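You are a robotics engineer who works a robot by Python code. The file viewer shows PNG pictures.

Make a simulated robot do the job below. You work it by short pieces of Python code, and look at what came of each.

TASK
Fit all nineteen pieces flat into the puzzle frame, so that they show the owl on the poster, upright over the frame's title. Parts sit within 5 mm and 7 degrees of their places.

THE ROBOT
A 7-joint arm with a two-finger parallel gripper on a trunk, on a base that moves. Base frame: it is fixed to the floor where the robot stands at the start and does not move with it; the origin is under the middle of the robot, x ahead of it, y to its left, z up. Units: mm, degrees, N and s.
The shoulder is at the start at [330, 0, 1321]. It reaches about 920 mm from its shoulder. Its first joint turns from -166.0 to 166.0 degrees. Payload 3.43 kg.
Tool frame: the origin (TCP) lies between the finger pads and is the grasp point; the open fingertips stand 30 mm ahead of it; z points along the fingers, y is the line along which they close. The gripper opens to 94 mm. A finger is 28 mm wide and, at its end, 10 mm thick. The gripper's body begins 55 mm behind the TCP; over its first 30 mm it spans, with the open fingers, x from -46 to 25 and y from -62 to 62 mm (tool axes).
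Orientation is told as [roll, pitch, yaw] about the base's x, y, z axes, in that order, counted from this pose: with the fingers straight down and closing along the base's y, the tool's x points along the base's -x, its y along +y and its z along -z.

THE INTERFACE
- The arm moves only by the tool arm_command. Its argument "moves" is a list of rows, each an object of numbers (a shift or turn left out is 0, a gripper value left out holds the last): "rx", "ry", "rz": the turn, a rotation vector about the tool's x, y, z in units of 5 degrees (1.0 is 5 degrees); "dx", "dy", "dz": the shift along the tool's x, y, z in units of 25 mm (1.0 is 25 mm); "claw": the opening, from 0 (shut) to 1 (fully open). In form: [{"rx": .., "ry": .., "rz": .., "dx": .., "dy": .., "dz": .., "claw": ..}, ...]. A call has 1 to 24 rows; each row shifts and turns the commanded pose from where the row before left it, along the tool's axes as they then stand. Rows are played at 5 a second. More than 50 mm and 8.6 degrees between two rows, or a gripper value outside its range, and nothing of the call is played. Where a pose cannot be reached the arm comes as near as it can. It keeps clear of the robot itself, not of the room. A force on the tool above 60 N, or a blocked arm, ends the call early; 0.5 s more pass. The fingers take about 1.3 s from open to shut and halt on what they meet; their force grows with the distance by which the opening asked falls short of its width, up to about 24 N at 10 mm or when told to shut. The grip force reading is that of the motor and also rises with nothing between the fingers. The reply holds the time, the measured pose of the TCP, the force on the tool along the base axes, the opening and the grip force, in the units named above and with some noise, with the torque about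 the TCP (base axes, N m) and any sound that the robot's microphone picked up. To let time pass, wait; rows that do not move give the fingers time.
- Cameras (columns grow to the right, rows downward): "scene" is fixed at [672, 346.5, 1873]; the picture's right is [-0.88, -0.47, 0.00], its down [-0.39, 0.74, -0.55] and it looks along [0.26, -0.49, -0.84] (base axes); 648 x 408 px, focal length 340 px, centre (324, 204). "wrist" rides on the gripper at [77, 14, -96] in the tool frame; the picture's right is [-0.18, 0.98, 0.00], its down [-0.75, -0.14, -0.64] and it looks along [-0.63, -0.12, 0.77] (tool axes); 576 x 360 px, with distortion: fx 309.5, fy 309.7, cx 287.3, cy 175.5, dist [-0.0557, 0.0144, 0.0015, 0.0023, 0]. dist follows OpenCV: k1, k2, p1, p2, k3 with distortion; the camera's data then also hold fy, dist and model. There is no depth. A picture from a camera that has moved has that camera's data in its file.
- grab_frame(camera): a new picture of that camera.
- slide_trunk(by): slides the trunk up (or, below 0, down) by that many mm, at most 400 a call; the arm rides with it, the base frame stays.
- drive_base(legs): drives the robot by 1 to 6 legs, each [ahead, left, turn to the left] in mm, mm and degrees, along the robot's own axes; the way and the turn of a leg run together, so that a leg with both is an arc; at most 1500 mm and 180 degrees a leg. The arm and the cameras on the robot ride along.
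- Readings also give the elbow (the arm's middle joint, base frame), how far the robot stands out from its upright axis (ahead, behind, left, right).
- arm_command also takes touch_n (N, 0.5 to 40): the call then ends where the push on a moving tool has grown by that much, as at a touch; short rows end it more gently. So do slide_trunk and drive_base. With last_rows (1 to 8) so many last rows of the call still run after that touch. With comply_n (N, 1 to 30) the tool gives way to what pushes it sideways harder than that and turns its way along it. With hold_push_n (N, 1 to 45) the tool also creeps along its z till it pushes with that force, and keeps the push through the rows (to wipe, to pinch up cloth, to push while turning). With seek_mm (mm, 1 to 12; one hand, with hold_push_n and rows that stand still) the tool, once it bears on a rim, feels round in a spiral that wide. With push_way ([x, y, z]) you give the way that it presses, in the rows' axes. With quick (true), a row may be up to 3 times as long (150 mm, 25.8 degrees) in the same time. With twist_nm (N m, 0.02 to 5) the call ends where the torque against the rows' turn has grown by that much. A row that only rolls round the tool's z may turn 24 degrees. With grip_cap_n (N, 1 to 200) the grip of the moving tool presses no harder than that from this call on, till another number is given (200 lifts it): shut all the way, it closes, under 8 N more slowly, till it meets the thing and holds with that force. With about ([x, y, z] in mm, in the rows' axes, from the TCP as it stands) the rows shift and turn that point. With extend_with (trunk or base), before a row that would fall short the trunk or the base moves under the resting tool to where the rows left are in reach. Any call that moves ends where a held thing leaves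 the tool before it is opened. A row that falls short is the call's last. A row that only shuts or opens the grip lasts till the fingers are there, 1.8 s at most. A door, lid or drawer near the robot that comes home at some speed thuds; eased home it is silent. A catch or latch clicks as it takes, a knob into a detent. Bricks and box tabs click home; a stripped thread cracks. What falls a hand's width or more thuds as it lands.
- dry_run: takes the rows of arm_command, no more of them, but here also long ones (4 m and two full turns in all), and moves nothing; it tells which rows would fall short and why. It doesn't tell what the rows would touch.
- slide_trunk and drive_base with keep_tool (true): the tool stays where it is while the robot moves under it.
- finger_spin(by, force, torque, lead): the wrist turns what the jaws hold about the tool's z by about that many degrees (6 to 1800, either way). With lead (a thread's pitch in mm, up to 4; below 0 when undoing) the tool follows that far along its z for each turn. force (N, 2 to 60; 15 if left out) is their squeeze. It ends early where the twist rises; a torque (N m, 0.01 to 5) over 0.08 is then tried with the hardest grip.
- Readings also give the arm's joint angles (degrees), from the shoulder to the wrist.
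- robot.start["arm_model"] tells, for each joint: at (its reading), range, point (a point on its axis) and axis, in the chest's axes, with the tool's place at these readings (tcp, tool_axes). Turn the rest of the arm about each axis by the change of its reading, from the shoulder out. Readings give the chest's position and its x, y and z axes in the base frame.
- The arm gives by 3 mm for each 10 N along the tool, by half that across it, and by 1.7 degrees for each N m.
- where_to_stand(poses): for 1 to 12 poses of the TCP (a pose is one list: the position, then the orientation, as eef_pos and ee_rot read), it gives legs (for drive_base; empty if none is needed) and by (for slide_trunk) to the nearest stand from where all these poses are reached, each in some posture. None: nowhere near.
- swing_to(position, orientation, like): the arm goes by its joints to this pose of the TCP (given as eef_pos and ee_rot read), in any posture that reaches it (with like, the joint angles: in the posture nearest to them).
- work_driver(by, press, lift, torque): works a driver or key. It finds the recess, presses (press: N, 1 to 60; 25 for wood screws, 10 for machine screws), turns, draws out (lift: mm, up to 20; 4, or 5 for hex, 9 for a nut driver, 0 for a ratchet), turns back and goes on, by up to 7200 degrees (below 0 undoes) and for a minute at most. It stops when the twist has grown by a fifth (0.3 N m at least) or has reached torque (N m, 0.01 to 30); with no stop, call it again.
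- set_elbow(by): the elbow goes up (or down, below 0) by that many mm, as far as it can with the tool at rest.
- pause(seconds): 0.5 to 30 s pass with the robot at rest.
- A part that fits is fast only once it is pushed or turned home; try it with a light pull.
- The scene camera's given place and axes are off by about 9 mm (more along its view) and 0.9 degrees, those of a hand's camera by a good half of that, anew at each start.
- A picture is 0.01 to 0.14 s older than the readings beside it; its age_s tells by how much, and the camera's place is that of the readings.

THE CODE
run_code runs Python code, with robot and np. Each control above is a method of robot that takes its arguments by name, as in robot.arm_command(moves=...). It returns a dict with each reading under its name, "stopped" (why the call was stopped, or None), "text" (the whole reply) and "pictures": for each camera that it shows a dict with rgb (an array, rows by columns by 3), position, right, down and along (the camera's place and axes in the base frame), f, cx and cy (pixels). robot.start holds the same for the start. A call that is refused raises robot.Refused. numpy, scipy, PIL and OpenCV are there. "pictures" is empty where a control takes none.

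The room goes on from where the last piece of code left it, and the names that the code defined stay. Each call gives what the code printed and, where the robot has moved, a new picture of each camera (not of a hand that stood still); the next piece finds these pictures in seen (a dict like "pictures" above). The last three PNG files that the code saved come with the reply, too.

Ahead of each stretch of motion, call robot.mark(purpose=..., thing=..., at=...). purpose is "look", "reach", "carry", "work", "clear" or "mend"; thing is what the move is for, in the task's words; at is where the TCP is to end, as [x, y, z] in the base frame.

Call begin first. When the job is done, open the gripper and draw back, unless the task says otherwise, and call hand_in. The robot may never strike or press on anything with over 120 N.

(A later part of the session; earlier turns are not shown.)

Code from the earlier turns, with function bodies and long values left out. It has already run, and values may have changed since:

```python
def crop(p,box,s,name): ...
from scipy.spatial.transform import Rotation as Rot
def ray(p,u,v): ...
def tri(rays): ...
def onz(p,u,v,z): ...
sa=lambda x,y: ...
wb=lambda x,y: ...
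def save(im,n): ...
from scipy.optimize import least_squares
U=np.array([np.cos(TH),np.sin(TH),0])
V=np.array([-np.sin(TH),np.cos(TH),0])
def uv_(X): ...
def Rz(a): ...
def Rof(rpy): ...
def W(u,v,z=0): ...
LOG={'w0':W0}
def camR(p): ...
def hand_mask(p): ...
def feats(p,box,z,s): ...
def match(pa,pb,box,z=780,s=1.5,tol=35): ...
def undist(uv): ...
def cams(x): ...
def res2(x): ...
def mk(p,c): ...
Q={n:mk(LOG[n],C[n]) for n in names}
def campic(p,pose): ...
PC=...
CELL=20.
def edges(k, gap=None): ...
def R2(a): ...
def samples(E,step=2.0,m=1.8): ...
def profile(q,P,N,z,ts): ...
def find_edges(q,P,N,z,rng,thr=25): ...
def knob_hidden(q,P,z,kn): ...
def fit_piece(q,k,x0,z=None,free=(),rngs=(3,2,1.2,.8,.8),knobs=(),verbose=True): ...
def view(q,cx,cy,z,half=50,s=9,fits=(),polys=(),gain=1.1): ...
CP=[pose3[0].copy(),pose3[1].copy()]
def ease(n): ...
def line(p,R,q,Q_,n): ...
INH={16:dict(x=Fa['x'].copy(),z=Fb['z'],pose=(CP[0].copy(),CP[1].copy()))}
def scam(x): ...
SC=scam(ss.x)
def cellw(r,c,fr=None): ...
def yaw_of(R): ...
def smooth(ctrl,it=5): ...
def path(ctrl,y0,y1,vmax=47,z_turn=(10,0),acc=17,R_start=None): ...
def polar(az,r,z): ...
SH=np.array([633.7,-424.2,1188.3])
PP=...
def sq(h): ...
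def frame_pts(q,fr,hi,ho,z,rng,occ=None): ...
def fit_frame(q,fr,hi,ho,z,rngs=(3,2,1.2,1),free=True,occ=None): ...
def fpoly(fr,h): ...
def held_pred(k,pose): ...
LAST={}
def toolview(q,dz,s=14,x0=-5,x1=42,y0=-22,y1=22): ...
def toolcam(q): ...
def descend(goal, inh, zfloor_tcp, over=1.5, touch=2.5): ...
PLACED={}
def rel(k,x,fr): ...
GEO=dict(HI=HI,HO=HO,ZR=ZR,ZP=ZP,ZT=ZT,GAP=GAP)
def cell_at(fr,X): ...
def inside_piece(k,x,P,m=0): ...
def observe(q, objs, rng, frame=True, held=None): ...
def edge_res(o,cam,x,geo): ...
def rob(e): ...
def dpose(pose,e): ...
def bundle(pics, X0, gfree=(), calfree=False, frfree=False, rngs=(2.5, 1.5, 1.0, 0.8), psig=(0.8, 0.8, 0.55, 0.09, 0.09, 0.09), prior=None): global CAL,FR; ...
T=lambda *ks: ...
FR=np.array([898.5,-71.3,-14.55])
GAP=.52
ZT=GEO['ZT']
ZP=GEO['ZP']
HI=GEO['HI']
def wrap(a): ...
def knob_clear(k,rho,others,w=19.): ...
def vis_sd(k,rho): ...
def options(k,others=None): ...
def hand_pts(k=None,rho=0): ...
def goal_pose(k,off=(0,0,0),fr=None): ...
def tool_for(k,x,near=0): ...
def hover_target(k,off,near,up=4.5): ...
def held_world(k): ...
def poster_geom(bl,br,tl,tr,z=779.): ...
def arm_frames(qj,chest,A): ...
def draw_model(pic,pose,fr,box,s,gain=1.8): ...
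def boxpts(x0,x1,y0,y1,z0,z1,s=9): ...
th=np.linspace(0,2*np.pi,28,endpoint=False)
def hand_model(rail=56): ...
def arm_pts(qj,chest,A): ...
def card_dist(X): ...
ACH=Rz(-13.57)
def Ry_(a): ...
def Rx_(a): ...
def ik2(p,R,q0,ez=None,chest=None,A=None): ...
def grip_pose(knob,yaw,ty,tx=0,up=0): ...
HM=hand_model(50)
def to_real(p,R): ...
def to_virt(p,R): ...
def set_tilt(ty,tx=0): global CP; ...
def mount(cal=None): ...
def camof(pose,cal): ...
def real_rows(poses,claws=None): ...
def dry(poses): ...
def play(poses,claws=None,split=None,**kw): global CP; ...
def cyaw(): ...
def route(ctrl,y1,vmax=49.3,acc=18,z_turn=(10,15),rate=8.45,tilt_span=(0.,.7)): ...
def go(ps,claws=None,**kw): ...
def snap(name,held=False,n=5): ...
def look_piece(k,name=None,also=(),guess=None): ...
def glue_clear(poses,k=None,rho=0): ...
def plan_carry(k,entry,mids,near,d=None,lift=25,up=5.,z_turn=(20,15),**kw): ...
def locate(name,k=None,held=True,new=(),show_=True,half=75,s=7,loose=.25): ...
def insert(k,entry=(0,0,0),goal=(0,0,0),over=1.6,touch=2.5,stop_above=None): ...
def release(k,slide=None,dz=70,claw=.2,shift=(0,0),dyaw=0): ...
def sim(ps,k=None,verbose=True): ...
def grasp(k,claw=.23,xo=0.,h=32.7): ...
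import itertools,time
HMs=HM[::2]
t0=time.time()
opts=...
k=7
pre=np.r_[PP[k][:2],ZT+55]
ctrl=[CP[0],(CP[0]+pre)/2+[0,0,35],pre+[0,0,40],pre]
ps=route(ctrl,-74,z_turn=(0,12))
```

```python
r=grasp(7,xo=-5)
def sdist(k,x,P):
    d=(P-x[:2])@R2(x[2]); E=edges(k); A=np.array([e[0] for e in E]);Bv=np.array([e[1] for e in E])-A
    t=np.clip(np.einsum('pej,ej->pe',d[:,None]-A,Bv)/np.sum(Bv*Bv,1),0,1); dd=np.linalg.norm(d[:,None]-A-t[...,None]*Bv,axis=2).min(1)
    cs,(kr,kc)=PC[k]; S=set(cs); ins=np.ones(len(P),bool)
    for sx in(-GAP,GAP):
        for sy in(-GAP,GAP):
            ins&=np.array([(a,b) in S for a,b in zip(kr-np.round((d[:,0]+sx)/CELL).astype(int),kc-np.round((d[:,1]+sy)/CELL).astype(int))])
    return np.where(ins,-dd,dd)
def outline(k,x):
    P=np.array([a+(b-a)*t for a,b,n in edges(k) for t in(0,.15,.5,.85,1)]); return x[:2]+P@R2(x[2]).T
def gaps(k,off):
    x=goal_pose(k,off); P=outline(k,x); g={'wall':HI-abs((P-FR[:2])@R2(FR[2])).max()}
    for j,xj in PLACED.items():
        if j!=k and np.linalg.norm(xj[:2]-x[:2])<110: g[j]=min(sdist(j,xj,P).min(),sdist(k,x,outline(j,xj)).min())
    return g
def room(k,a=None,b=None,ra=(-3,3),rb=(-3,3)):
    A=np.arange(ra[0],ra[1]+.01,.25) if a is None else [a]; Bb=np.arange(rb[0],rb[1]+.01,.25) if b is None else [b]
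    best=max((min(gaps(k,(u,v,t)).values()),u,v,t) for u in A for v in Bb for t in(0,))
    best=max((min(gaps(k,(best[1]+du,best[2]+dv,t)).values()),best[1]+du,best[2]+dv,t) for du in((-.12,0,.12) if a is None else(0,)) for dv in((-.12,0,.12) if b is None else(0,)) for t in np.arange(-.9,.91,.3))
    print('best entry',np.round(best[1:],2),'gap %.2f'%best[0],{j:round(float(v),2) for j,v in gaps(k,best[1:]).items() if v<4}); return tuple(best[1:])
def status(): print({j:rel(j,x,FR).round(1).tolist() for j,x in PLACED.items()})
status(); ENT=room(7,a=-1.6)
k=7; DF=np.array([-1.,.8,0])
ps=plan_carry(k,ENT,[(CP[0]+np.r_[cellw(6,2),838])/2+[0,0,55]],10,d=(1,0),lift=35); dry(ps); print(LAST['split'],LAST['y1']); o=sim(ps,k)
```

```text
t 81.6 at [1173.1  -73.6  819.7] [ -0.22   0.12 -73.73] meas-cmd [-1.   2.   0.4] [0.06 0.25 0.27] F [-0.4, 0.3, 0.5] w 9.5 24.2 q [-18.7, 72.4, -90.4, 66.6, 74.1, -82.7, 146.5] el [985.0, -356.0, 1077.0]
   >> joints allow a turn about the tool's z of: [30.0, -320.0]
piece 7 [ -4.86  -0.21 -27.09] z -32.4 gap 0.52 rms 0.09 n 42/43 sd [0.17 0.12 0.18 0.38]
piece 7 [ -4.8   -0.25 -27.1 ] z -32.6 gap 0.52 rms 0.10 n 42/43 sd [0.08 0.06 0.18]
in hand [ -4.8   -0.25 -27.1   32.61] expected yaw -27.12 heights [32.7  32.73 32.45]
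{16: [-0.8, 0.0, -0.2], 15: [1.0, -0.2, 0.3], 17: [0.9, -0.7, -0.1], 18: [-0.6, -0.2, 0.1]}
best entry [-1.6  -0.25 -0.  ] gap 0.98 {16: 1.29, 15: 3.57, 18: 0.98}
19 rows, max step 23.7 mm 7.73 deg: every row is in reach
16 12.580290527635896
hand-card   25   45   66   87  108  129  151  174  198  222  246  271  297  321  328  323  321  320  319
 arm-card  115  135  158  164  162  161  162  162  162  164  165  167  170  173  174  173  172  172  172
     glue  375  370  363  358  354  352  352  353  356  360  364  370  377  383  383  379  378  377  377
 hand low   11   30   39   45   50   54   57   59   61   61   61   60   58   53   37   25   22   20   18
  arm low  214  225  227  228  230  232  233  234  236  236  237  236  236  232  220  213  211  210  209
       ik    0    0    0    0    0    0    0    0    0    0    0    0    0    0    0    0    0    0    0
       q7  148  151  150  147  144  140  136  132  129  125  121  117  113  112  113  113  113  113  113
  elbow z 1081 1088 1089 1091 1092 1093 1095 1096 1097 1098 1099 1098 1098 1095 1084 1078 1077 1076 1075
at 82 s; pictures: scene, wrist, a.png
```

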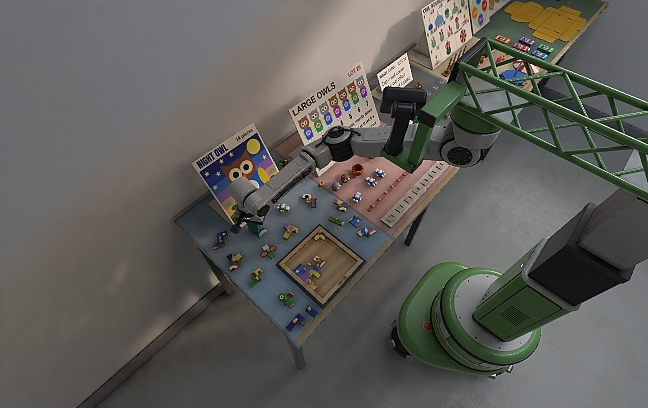

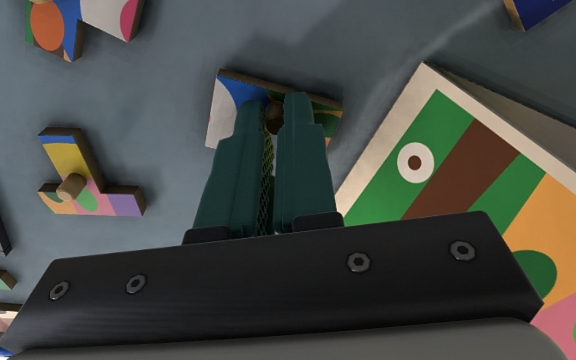

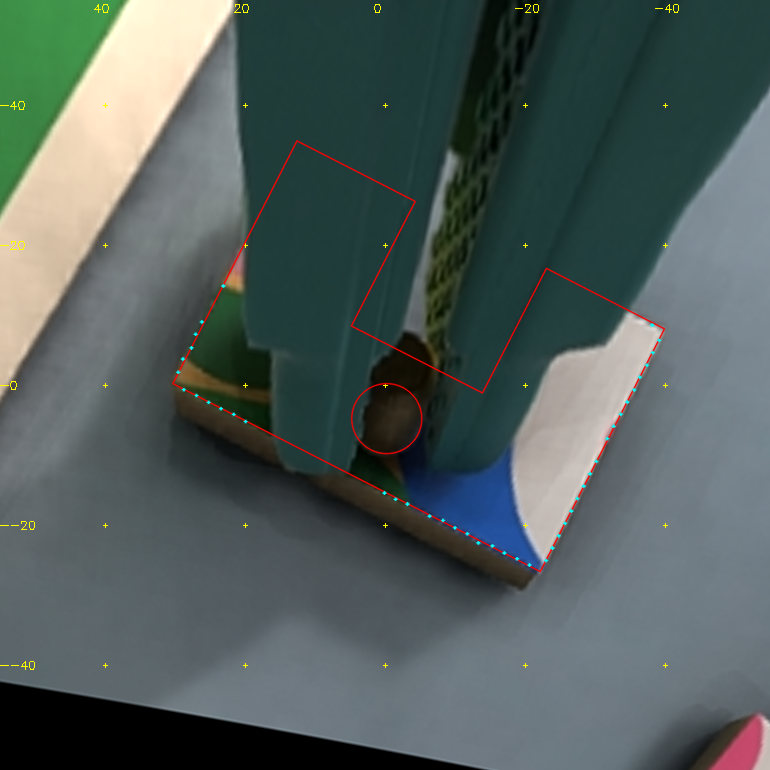

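```python
ENT=(-2.0,-.2,0)
ps=plan_carry(k,ENT,[(CP[0]+np.r_[cellw(6,2),838])/2+[0,0,55]],10,d=(1,0),lift=35)
robot.mark(purpose='carry',thing='U-shaped puzzle piece',at=list(LAST['hv']-[0,0,13]))
r=go(ps,split=LAST['split'])
locate('h7',7)
```

```text
t 85.7 at [872.5 -20.2 838.3] [ 0.11  0.11 12.62] meas-cmd [-0.5  1.1  0.2] [0.09 0.13 0.04] F [0.7, 0.9, -0.7] w 8.9 23.6 q [-20.3, 73.1, -102.3, 115.9, 69.5, -86.6, 112.4] el [982.0, -345.0, 1073.0]
   >> joints allow a turn about the tool's z of: [70.0, -290.0]
located [871.92 -20.45 838.91] [ 0.03  0.11 12.55] shift [-0.54 -0.27  0.64 -0.08 -0.02 -0.07] sd [0.08 0.11 0.1 ] vs cmd [-1.02  0.79  0.84] -0.03
   in hand now [ -5.53  -0.   -26.52] n 39 rms 0.10 was [ -4.8   -0.25 -27.1   32.61]
   held piece vs slot [-2.88 -0.23 -0.03] top above placed tops 14.2
at 86 s; pictures: scene, wrist, a.png
```

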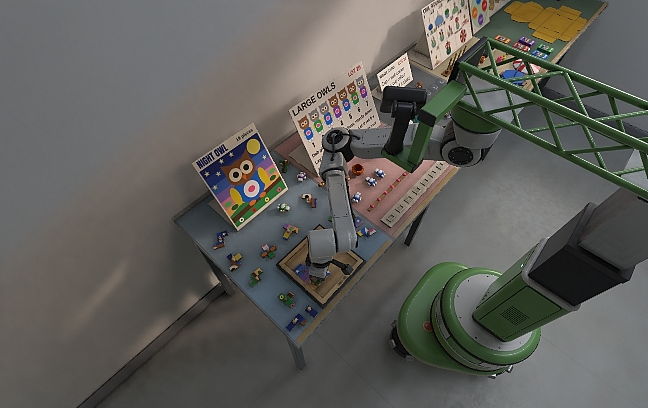

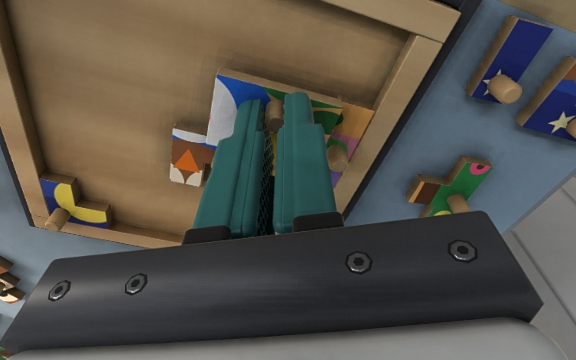

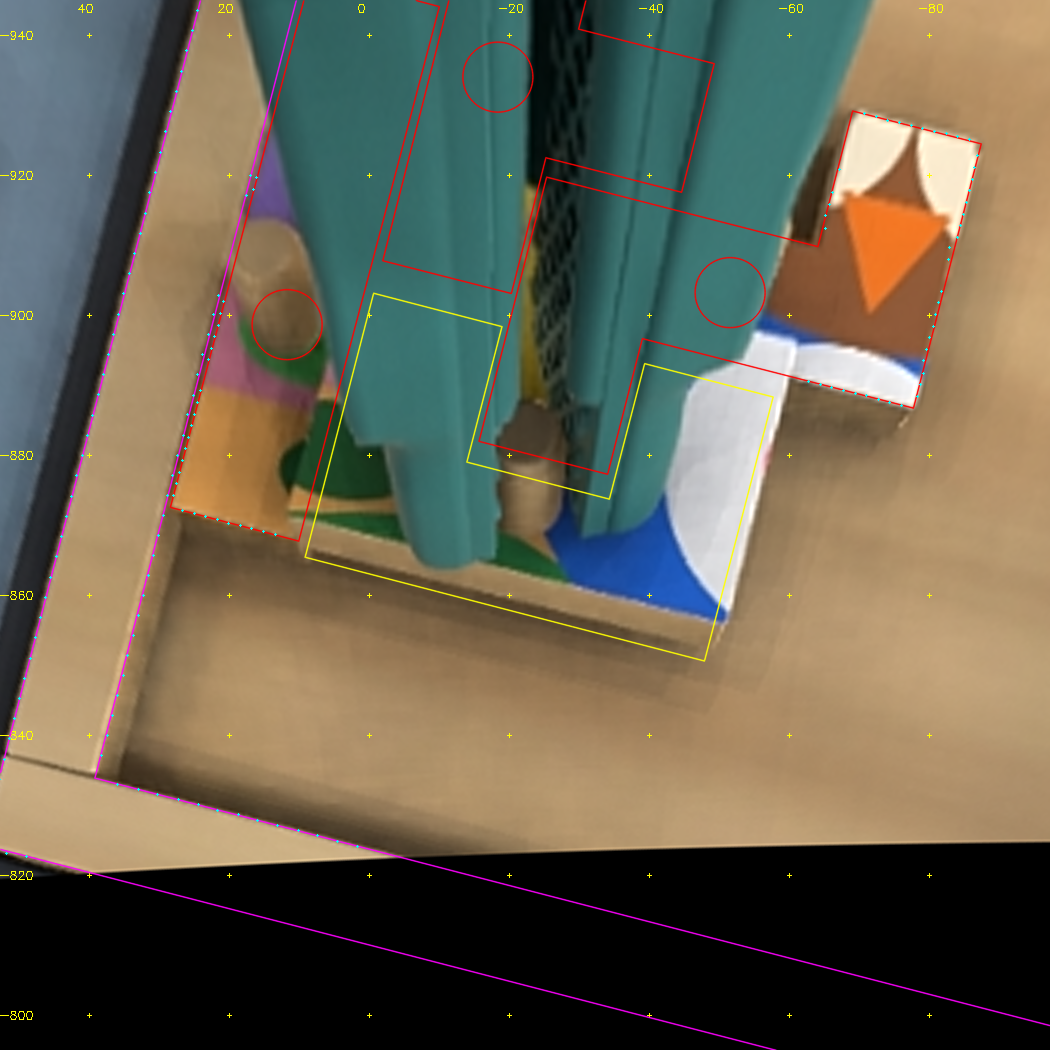

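```python
def fit_hand(k,q,tilt=True,verbose=True):
    qq=toolcam(q); I=INH[k]; F=fit_piece(qq,k,I[:3],z=-I[3],rngs=(1.6,1.2,.8,.8),verbose=False); x=F['x']
    O=observe(qq,{k:(k,x,'ZH')},.9,frame=False) if GEO.update(ZH=-I[3]) is None else None; o=O[0]; c=np.array(qq['position']); D=o['d']@camR(qq).T
    def fun(v):
        Rp=Rot.from_rotvec(np.radians([v[4],v[5],0])).as_matrix()@Rz(v[2]); p=np.array([v[0],v[1],-v[3]]); n=Rp[:,2]
        X=c+D*(((p-c)@n)/(D@n))[:,None]; e=np.sum((((X-p)@Rp)[:,:2]-o['p'])*o['n'],1)+GAP
        return np.r_[rob(e/o['sig']*2)/2,(v[3]-I[3])/.4,v[4]/.5,v[5]/(3 if tilt else .01),v[1]/.3]
    s_=least_squares(fun,np.r_[x,I[3],0,0]); sd=np.sqrt(np.diag(np.linalg.inv(s_.jac.T@s_.jac)))
    if verbose: print('planar',x.round(2),'| 6dof',s_.x.round(2),'sd',sd.round(2))
    return x,s_.x,F
for n in('p7b','h7'): x,v,F=fit_hand(7,LOG[n])
save(np.hstack([view(toolcam(LOG[n]),0,0,-32.6,45,8,[(7,dict(x=x))],gain=g) for n,g in(('p7b',1.8),('h7',1.1))]),'a.png')
```

```text
planar [ -4.8   -0.25 -27.1 ] | 6dof [ -4.92  -0.12 -27.29  32.43  -0.04   1.13] sd [0.14 0.12 0.23 0.26 0.36 0.84]
planar [ -5.53  -0.   -26.52] | 6dof [ -5.4   -0.08 -26.55  32.88  -0.32  -0.33] sd [0.15 0.14 0.26 0.32 0.38 1.02]
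at 86 s; pictures: a.png
```

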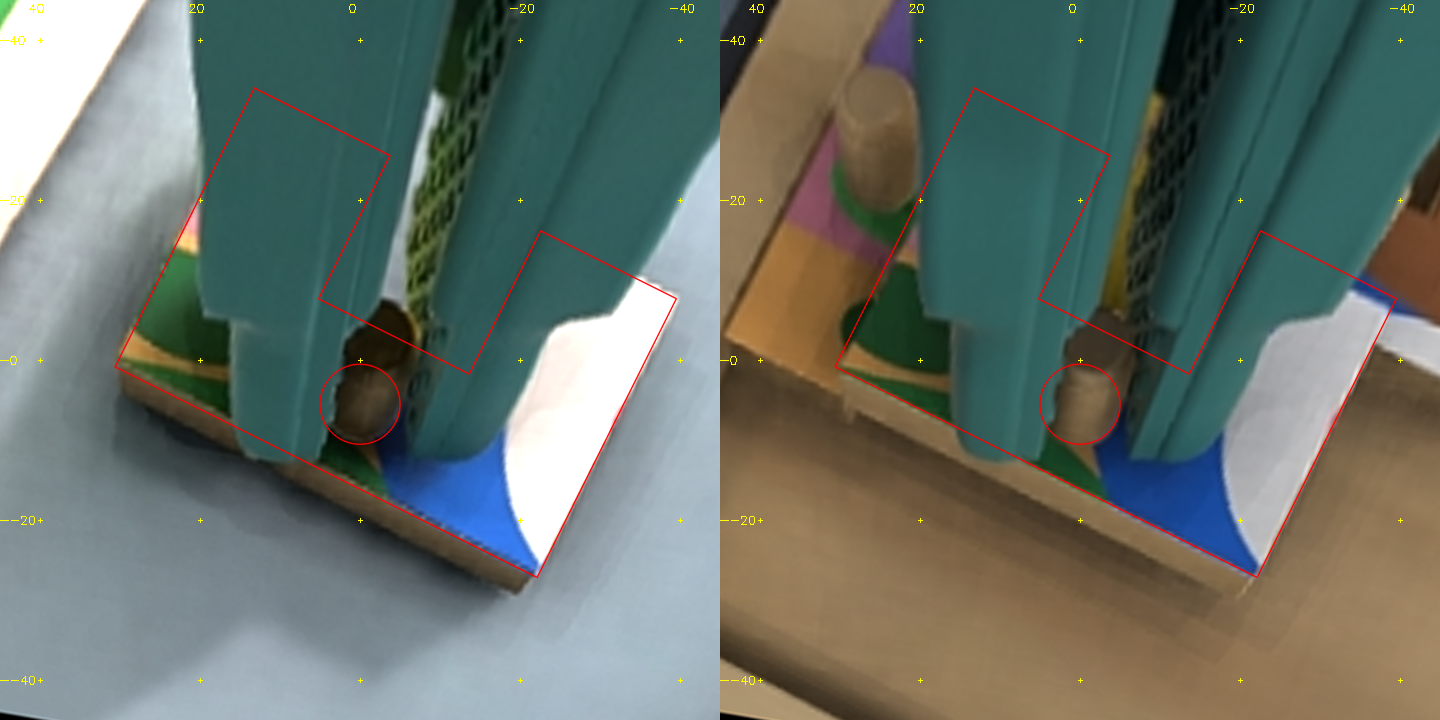

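```python
INH[7]=np.array([-5.45,-.05,-26.53,32.75])
r=insert(7,(-2,-.2,0),(1.0,-.1,0))
locate('d7',7,loose=.6)
```

```text
correction [1.51 0.09] -0.54 above entry 5.7
t 88.3 at [876.4 -21.3 827.1] [ 0.12  0.23 12.13] meas-cmd [-0.9  0.9  4.8] [0.07 0.25 0.09] F [-0.6, -1.0, 0.3] w 8.9 24.3 q [-20.1, 72.0, -103.2, 114.6, 68.2, -85.8, 111.8] el [978.0, -348.0, 1068.0]
   >> joints allow a turn about the tool's z of: [80.0, -290.0]
STOPPED stopped in row 11: the force on the tool changed by as much as was asked; the commanded po (of 11)
located [876.02 -21.06 826.63] [ 0.05  0.23 12.05] shift [-0.38  0.21 -0.49 -0.06 -0.01 -0.09] sd [0.08 0.12 0.12] vs cmd [-1.32  1.13 -0.49] 0.0
   piece 18 n 49 [ 0.31  0.02 -0.08] was [-0.52 -0.04  0.15] sd [0.16 0.13 0.29]
   in hand now [ -5.19   0.1  -26.64] n 40 rms 0.09 was [ -5.45  -0.05 -26.53  32.75]
   held piece vs slot [0.48 0.12 0.04] top above placed tops 1.8
at 88 s; pictures: scene, wrist, a.png
```

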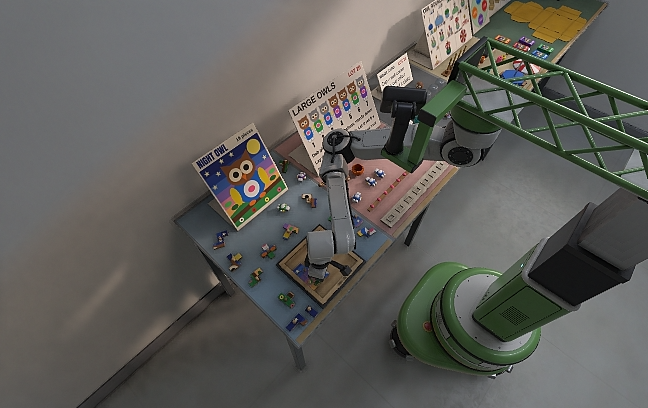

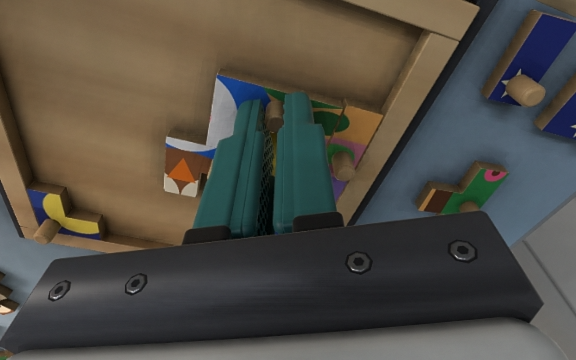

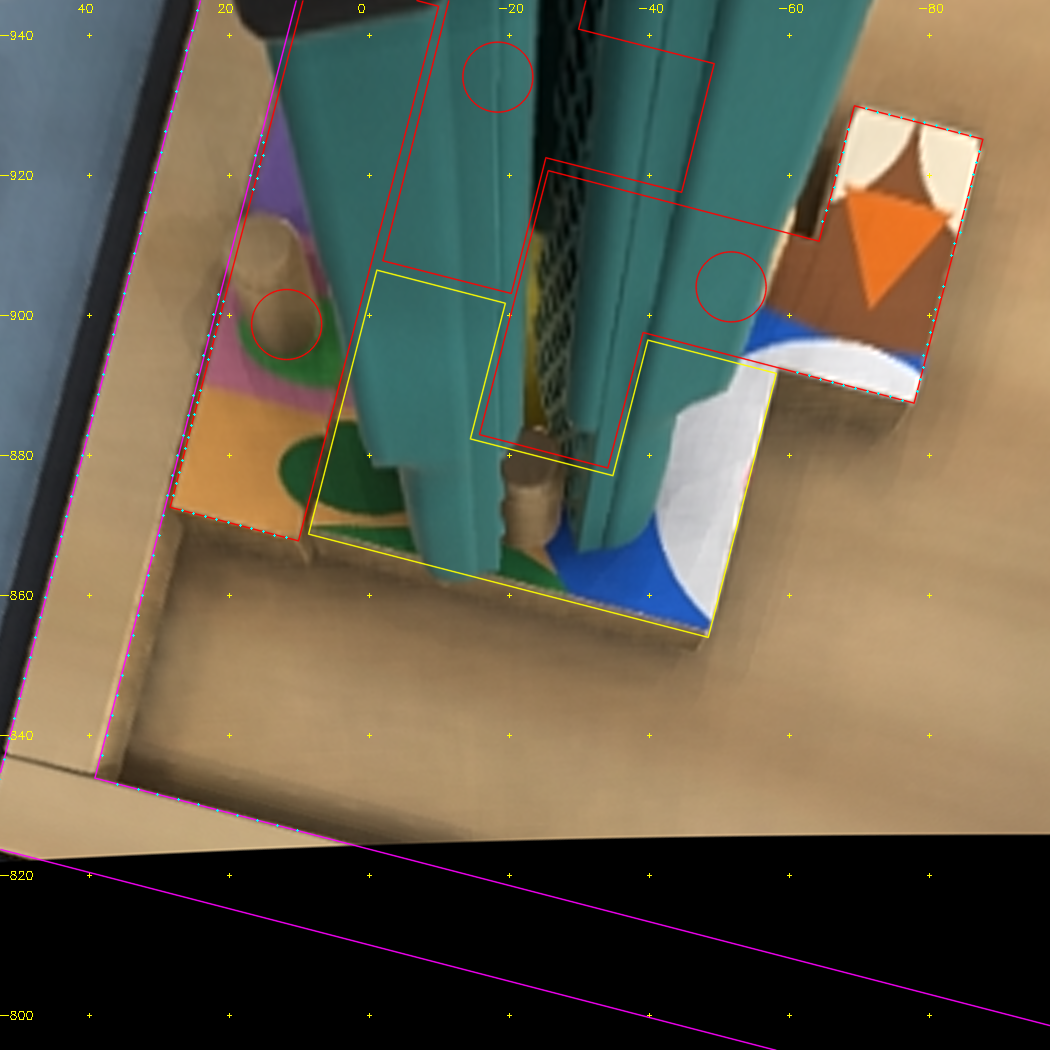

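```python
r=release(7,dyaw=-12)
locate('v7',7,held=False,new=(7,18),loose=.4)
F=fit_piece(LOG['v7'],7,PLACED[7],z=ZP,free=('z',),rngs=(.9,.8)); status()
print('LARGE corner',uv_(onz(LOG['v17'],540,190,779)))
crop(dict(rgb=np.clip(LOG['v17']['rgb']*1.2,0,255)),(476,140,576,300),6,'b.png')
crop(dict(rgb=np.clip(LOG['p7a']['rgb']*1.3,0,255)),(340,20,576,260),4,'c.png')
```

```text
t 90.3 at [875.7 -23.  895.9] [-0.03  0.01  0.15] meas-cmd [-1.6 -0.8 -1.3] [-0.03  0.01  0.11] F [0.2, 0.2, 0.1] w 19.1 0.1 q [-19.7, 75.8, -95.3, 119.4, 75.0, -92.4, 125.7] el [986.0, -347.0, 1098.0]
   >> joints allow a turn about the tool's z of: [50.0, -300.0]
located [875.4  -22.97 895.93] [-0.06  0.    0.13] shift [-0.34  0.04  0.07 -0.03 -0.01 -0.02] sd [0.22 0.12 0.1 ] vs cmd [-1.95 -0.78 -1.19] 0.09
   piece 15 n 40 [ 0.99 -0.67  0.31] was [ 0.97 -0.21  0.26] sd [0.21 0.17 0.35]
   piece 18 n 77 [ 0.47 -0.12  0.15] was [ 0.31  0.02 -0.08] sd [0.18 0.11 0.29]
   piece 7 n 84 [ 1.64  0.24 -0.34] was [0.48 0.12 0.04] sd [0.15 0.1  0.22]
piece 7 [871.84 -22.51 -14.87] z 791.6 gap 0.52 rms 0.12 n 69/86 sd [0.12 0.07 0.17 0.34]
{16: [-0.7, -0.0, -0.2], 15: [1.0, -0.7, 0.3], 17: [1.0, -0.7, -0.1], 18: [0.5, -0.1, 0.1], 7: [1.6, 0.2, -0.3]}
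LARGE corner [1160. -132.  779.]
at 90 s; pictures: scene, wrist, a.png, b.png, c.png
```

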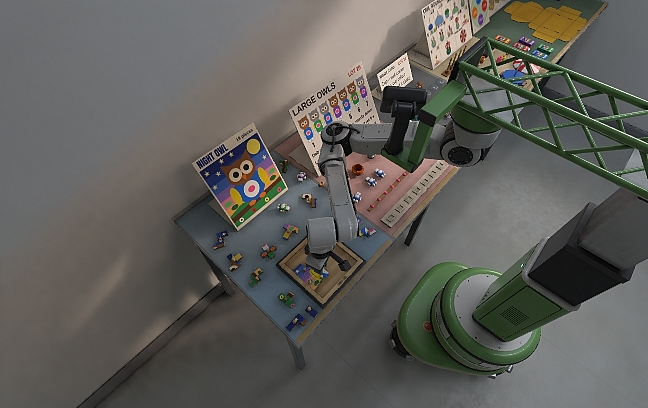

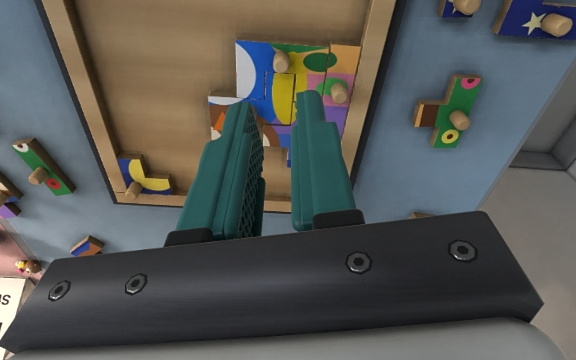

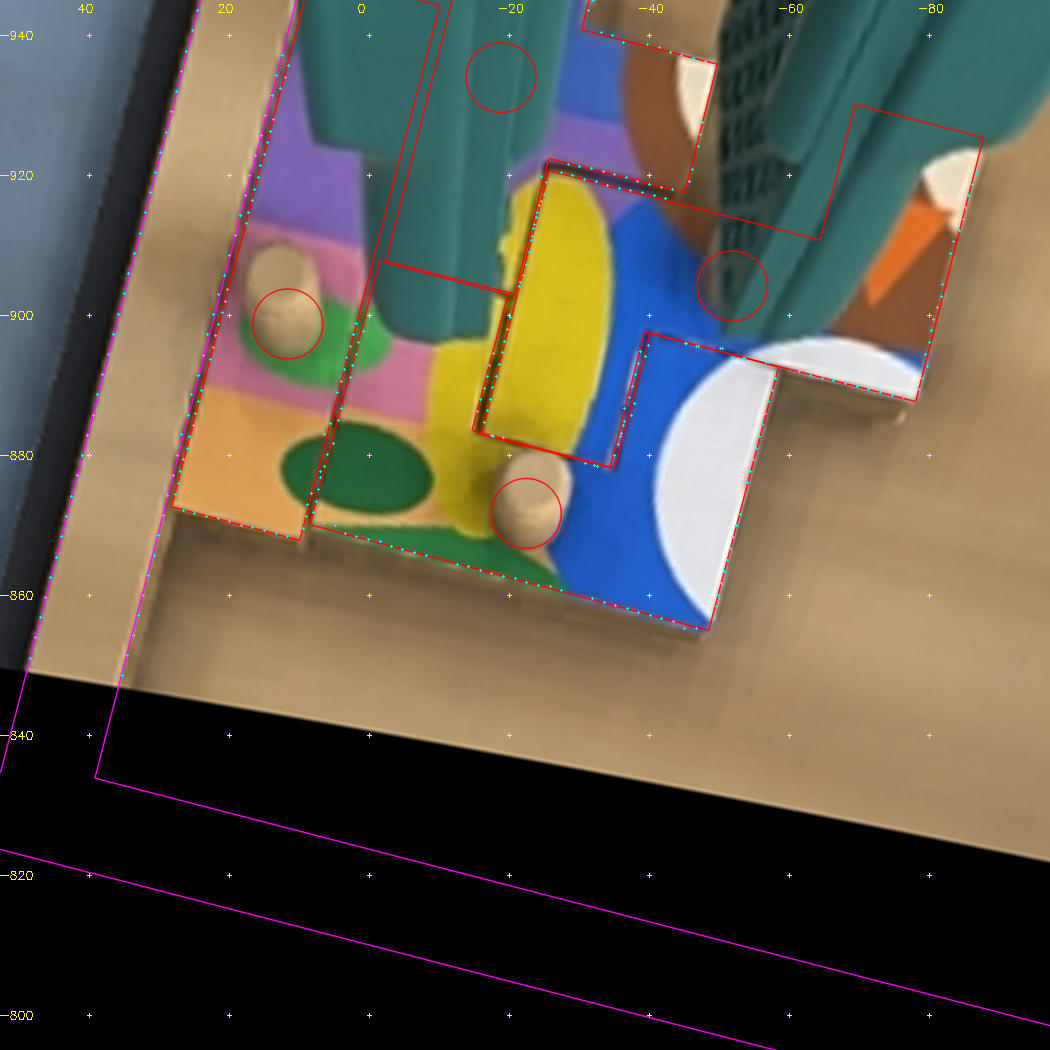

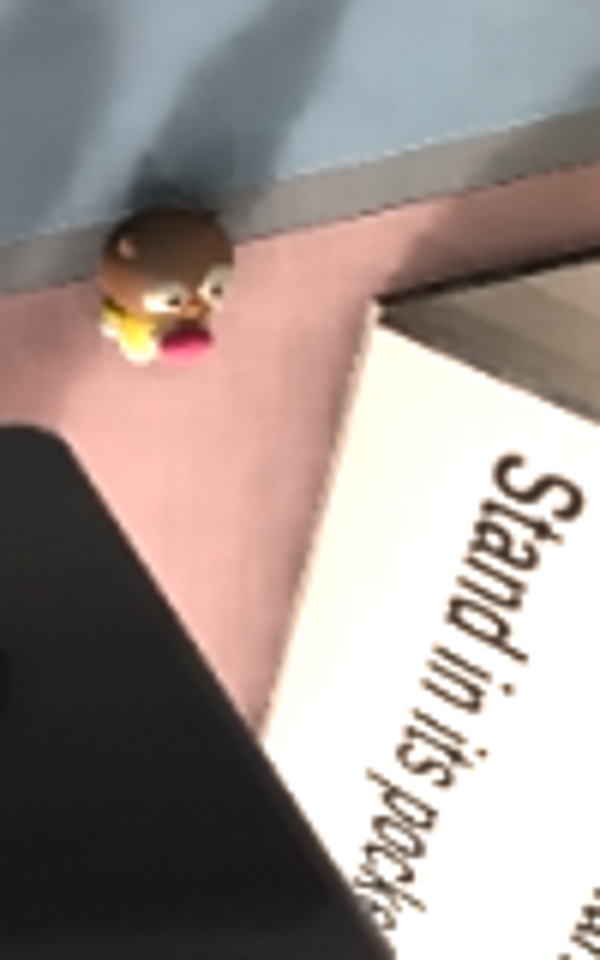

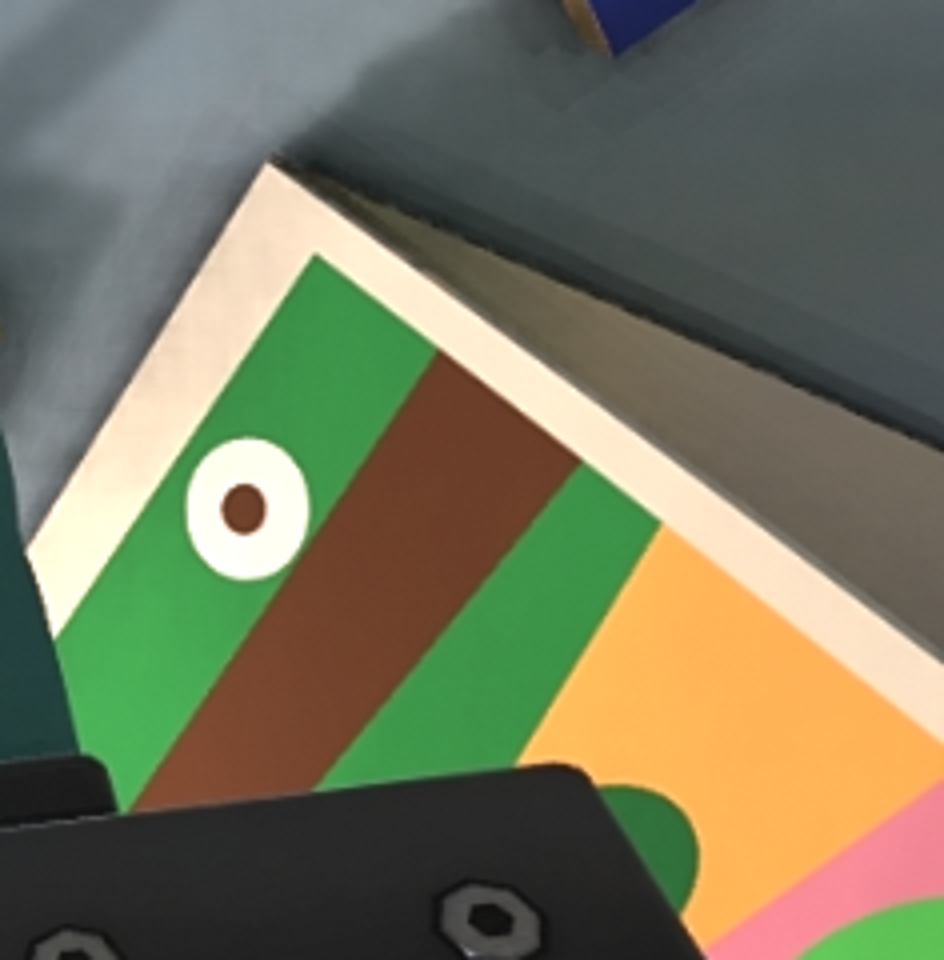

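```python
print('NIGHT left corner',uv_(onz(LOG['p7a'],340+267/4-.5,20+160/4-.5,781)),'owl',tri([ray(SC,*sa(638,343)),ray(Q['w0'],*wb(150,730))]))
CARDS=[(1209,779,1356,1046,-3,260),(1157,779,1304,1041,-549,-131),(1232,779,1300,901,-940,-692)]
def arm_fast(p,R,ez=1090,sh=None):
    sh=SH if sh is None else sh
    w=p-R[:,2]*205; L1=373.; L2=np.hypot(331,37); L2o=np.hypot(L2,65)
    r1=np.sqrt(L1**2-(ez-sh[2])**2); r2=np.sqrt(L2o**2-(ez-w[2])**2); d=w[:2]-sh[:2]; D=np.linalg.norm(d); a_=(r1*r1-r2*r2+D*D)/(2*D); h=np.sqrt(max(r1*r1-a_*a_,1))
    E=np.r_[sh[:2]+d/D*a_+np.array([d[1],-d[0]])/D*h,ez]; f=(w-E)/np.linalg.norm(w-E); side=np.cross([0,0,1],f)
    for _ in range(3):
        a=np.cross(f,R[:,2]); a/=np.linalg.norm(a); f=w+65*a-(E+37*np.cross(f,[0,0,1])*0.9); f/=np.linalg.norm(f)
    e2=np.cross(a,f); ring=np.outer(np.cos(th),f)+np.outer(np.sin(th),e2)
    P=[w+a*t+43*ring for t in(-37,-12,12,37)]+[w+a*t+41*ring for t in(42,62,82,101)]
    P.append(np.array([w-f*s_+a*t+e2*h for s_ in(20,45,70,100,140) for t in(35,58,82,105) for h in(-42,0,42)])); return np.vstack(P)
p,R=grip_pose(np.array(PP[9]),-14,4); qj,e=ik2(p,R,np.array([12,75,-92,62,85,-88,50.]),1090); print(card_dist(arm_pts(qj,SH,ACH)).round(1),card_dist(arm_fast(p,R)).round(1))
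def card_sd(X):
    u=X@U;v=X@V;z=X[:,2]; out=[]
    for u0,z0,u1,z1,v0,v1 in CARDS[:2]:
        L=np.hypot(u1-u0,z1-z0); e=np.array([u1-u0,z1-z0])/L; s_=(u-u0)*e[0]+(z-z0)*e[1]; n=-(u-u0)*e[1]+(z-z0)*e[0]
        qd=np.stack([np.maximum(-s_,s_-L),np.maximum(v0-v,v-v1),abs(n+2)-2],1); d=np.linalg.norm(np.maximum(qd,0),axis=1)
        d=d+np.minimum(qd[:,:2].max(1),0)*np.exp(-(qd[:,2]/9)**2); out.append(d)
    return np.minimum(np.minimum(*out),1445-u)
OWLP=np.array([1152,-369.])
def piece_pts(k,yawrel,xo,h):
    e=np.array([[xo,0]+R2(yawrel)@(a+(b-a)*t) for a,b,n in edges(k) for t in(0,.5)]); return np.c_[e,np.full(len(e),-h-8)]
def pose9(w):
    u,v,z,yaw,ty,tx=w; R=Rof([0,0,yaw])@Ry_(ty)@Rx_(tx); return W(u,v,z)-R[:,2]*30,R
def clear9(w,g,xo):
    p,R=pose9(w); pg,Rg=pose9(g); X=p+HM@R.T
    PL=(np.r_[PP[9][:2],0]+np.c_[np.array([R2(PP[9][2])@(a+(b-a)*t) for a,b,n in edges(9) for t in(0,.5)]),np.zeros(20)]+[0,0,779]-pg)@Rg; Pp=p+PL@R.T
    d=np.linalg.norm(np.vstack([X,Pp])[:,:2]-OWLP,axis=1); ow=np.hypot(np.maximum(d-26,0),np.maximum(np.r_[X[:,2],Pp[:,2]]-808,0))
    return card_sd(X),card_sd(arm_fast(p,R)),card_sd(Pp),ow,Pp[:,2].min()
K9=np.r_[PP[9][:2],0]
def build9(v):
    yaw,ty,xo=v[:3]; tip=K9-np.r_[R2(yaw)@[xo,0],0]; g=np.array([tip@U,tip@V,ZT+2+14*abs(np.sin(np.radians(ty))),yaw,ty,0])
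    ws=[g,g+np.r_[v[3],v[4],8,0,0,0]]+[np.r_[g[0]+du,v[5+5*i:10+5*i]] for i,du in enumerate((-15,-40,-85,-150))]
    return g,ws
def traj9(v):
    g,ws=build9(v); return g,[a+(b-a)*t for a,b in zip(ws[:-1],ws[1:]) for t in(0,.33,.67)]+[ws[-1]]
def cost9(v):
    g,T=traj9(v); c=0
    for i,w in enumerate(T):
        a,b,pc,ow,zl=clear9(w,g,v[2]); c+=np.exp(-a/2.5).sum()*.2+np.exp(-b/2.5).sum()+np.exp(-pc/2.5).sum()+np.exp(-ow/2.5).sum()*.3+np.exp(-(zl-779+18-min(i,4)*1.5)/2.5)*(i>0)
    T=np.array(T); return 2.5*np.log(c)+.004*np.sum(np.diff(T[::3,3:],axis=0)**2)+.0004*np.sum(np.diff(T[::3,1:3],axis=0)**2)+.01*np.sum(T[::3,5]**2)
from scipy.optimize import minimize
t0=time.time(); SOL=[]
for yaw,ty in((-14,4),(-28,-10)):
    v0=np.r_[yaw,ty,-6,0,4,np.array([[-70,815,-14,ty-3,0],[-67,832,-14,-6,0],[-67,835,-14,-8,0],[-67,840,-14,-8,0]]).ravel()]
    bd=[(-50,20),(-20,16),(-7,7),(-6,6),(-8,8)]+[(-95,-50),(795,900),(-50,20),(-25,20),(-8,8)]*4
    s9=minimize(cost9,v0,method='L-BFGS-B',bounds=bd,options=dict(maxiter=25,eps=.05)); SOL.append(s9.x); g,T=traj9(s9.x); print('cost',round(s9.fun,1),'t',round(time.time()-t0),s9.x[:3].round(1))
    for w in T[::1]:
        a,b,pc,ow,zl=clear9(w,g,0); print('  ',w.round(0),'hand %.0f arm %.0f piece %.0f owl %.0f low %.0f'%(a.min(),b.min(),pc.min(),ow.min(),zl-779))
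```

```text
NIGHT left corner [1205.  259.  781.] owl (array([1149.50090516, -366.86411772,  790.73282951]), [1.8, 1.8])
[ 38.3   5.5 406.3  66.1] [ 37.6   6.8 518.5  65.9]
cost -5.5 t 16 [-9.1  7.1 -6.2]
   [1315.  -89.  791.   -9.    7.    0.] hand 20 arm 13 piece 73 owl 39 low 0
   [1313.  -86.  793.   -9.    7.    0.] hand 21 arm 16 piece 69 owl 38 low 3
   [1311.  -83.  796.   -9.    7.    0.] hand 20 arm 19 piece 65 owl 37 low 5
   [1309.  -81.  799.   -9.    7.    0.] hand 21 arm 20 piece 61 owl 37 low 8
   [1306.  -80.  804.  -11.    8.    0.] hand 21 arm 21 piece 56 owl 36 low 13
   [1303.  -79.  809.  -13.   10.    0.] hand 22 arm 22 piece 52 owl 35 low 17
   [1300.  -78.  814.  -14.   11.    0.] hand 23 arm 22 piece 47 owl 34 low 22
   [1291.  -76.  821.  -16.   12.    1.] hand 21 arm 24 piece 39 owl 30 low 28
   [1283.  -74.  828.  -18.   14.    1.] hand 15 arm 25 piece 30 owl 27 low 34
   [1275.  -72.  834.  -19.   15.    2.] hand 13 arm 27 piece 23 owl 27 low 40
   [1260.  -68.  839.  -20.   13.    2.] hand 15 arm 21 piece 18 owl 23 low 46
   [1244.  -65.  844.  -21.   10.    2.] hand 14 arm 22 piece 21 owl 25 low 52
   [1230.  -61.  849.  -22.    8.    2.] hand 18 arm 36 piece 31 owl 29 low 57
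   [1208.  -61.  849.  -22.    9.    1.] hand 17 arm 47 piece 38 owl 29 low 57
   [1186.  -61.  849.  -22.   10.    1.] hand 27 arm 59 piece 49 owl 29 low 58
   [1165.  -60.  850.  -23.   10.    0.] hand 38 arm 72 piece 64 owl 29 low 58
cost -4.9 t 31 [-40.5 -16.5  -7. ]
   [1315.  -92.  793.  -40.  -16.    0.] hand 11 arm 21 piece 73 owl 39 low 0
   [1317.  -91.  796.  -40.  -16.    0.] hand 12 arm 22 piece 73 owl 41 low 3
   [1319.  -90.  798.  -40.  -16.    0.] hand 13 arm 22 piece 73 owl 43 low 5
   [1321.  -89.  801.  -40.  -16.    0.] hand 13 arm 23 piece 72 owl 45 low 8
   [1314.  -87.  810.  -39.  -18.    0.] hand 10 arm 34 piece 64 owl 39 low 15
   [1307.  -84.  819.  -38.  -20.    1.] hand 12 arm 47 piece 55 owl 33 low 23
   [1300.  -82.  828.  -37.  -22.    1.] hand 12 arm 59 piece 47 owl 27 low 30
   [1291.  -79.  834.  -37.  -23.    1.] hand 14 arm 70 piece 39 owl 23 low 35
   [1283.  -75.  839.  -37.  -23.    1.] hand 16 arm 81 piece 31 owl 22 low 40
   [1275.  -72.  845.  -37.  -24.    0.] hand 18 arm 92 piece 25 owl 23 low 45
   [1260.  -69.  846.  -37.  -23.    0.] hand 24 arm 103 piece 24 owl 21 low 46
   [1245.  -67.  847.  -37.  -23.    0.] hand 31 arm 115 piece 30 owl 21 low 48
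   [1230.  -65.  849.  -37.  -23.   -0.] hand 36 arm 127 piece 32 owl 23 low 49
   [1208.  -64.  849.  -37.  -23.   -0.] hand 37 arm 143 piece 37 owl 25 low 50
   [1186.  -63.  849.  -37.  -23.    0.] hand 44 arm 160 piece 49 owl 27 low 50
   [1165.  -62.  849.  -38.  -23.    0.] hand 52 arm 177 piece 63 owl 31 low 50
at 90 s; pictures: none, as the robot has not moved
```

```python
def best_const(verbose=True):
    out=[]
    for yaw in range(-52,-24,3):
        for ty in(-14,-17,-20,-23,-26):
            tip=K9-np.r_[R2(yaw)@[-8,0],0]; g=np.array([tip@U,tip@V,ZT+2+14*abs(np.sin(np.radians(ty))),yaw,ty,0]); ws=[g]; cl=[card_sd(pose9(g)[0]+HM@pose9(g)[1].T).min()]
            for du,z in((-3,g[2]+12),(-18,826),(-45,846),(-90,850),(-150,850)):
                cand=[(min(card_sd(pose9(w)[0]+HM[::2]@pose9(w)[1].T).min(),25)-.02*abs(v-ws[-1][1]),v) for v in (np.arange(g[1],g[1]+4.1,2) if du==-3 else np.arange(-90,-54,2.)) for w in [np.array([g[0]+du,v,z,yaw,ty,0])]]
                c,v=max(cand); ws.append(np.array([g[0]+du,v,z,yaw,ty,0])); cl.append(c)
            out.append((min(cl),yaw,ty,np.round(cl),ws))
    out.sort(key=lambda a:-a[0])
    for o in out[:6]: print(round(o[0],1),o[1],o[2],o[3],[w[1].round() for w in o[4]])
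    return out
out9=best_const()
```

```text
11.3 -40 -26 [11. 12. 13. 22. 25. 25.] [np.float64(-93.0), np.float64(-91.0), np.float64(-84.0), np.float64(-72.0), np.float64(-72.0), np.float64(-72.0)]
10.5 -43 -14 [13. 11. 10. 17. 25. 25.] [np.float64(-93.0), np.float64(-89.0), np.float64(-80.0), np.float64(-68.0), np.float64(-68.0), np.float64(-68.0)]
10.4 -46 -14 [13. 11. 10. 16. 25. 25.] [np.float64(-93.0), np.float64(-89.0), np.float64(-82.0), np.float64(-70.0), np.float64(-70.0), np.float64(-70.0)]
10.4 -46 -17 [13. 11. 10. 17. 25. 25.] [np.float64(-93.0), np.float64(-89.0), np.float64(-84.0), np.float64(-70.0), np.float64(-70.0), np.float64(-70.0)]
10.3 -43 -23 [10. 11. 12. 20. 25. 25.] [np.float64(-93.0), np.float64(-91.0), np.float64(-86.0), np.float64(-72.0), np.float64(-72.0), np.float64(-72.0)]
10.3 -43 -20 [12. 10. 11. 18. 25. 25.] [np.float64(-93.0), np.float64(-89.0), np.float64(-84.0), np.float64(-70.0), np.float64(-70.0), np.float64(-70.0)]
at 90 s; pictures: none, as the robot has not moved
```

```python
set_tilt(-18); k=9
mouth=W(1165,-68,880)
ctrl=[CP[0],(CP[0]+mouth)/2+[25,25,15],W(1110,-66,890),mouth]
ps=route(ctrl,-42,z_turn=(0,20),tilt_span=(0,.85)); dry(ps); o=sim(ps)
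robot.mark(purpose='reach',thing='L-shaped puzzle piece between the posters',at=list(np.r_[PP[9][:2],ZT+36]))
if o[:,:2].min()>25:
    r=go(ps,[.23]*len(ps)); q=snap('m9'); crop(q,(100,40,480,260),3.4,'b.png')
    save(view(q,1235,-385,ZT,70,7,gain=1.5),'a.png')
```

```text
11 rows, max step 46.8 mm 5.48 deg: every row is in reach
hand-card  335  312  275  237  202  173  148  124   80   55   47
 arm-card  175  168  158  153  150  150  154  162  170  170  160
     glue  382  365  338  311  284  257  230  207  194  195  196
 hand low   88   88   89   90   89   88   84   80   74   69   67
  arm low  236  237  241  245  248  250  251  252  242  233  231
       ik    0    0    0    0    0    0    0    0    0    0    0
       q7  129  132  133  134  134  135  137  138  136  132  130
  elbow z 1098 1099 1103 1107 1110 1112 1114 1116 1120 1122 1122
t 93.1 at [1112.8 -344.9  878.6] [ -0.11  -0.06 -41.54] meas-cmd [-1.1  3.  -1.4] [-0.13  0.03  0.46] F [-0.5, 0.1, -0.9] w 21.4 0.1 q [23.6, 80.8, -107.2, 121.7, 59.1, -92.1, 129.8] el [943.0, -614.0, 1121.0]
   >> joints allow a turn about the tool's z of: [60.0, -320.0]
at 93 s; pictures: scene, wrist, b.png, a.png
```

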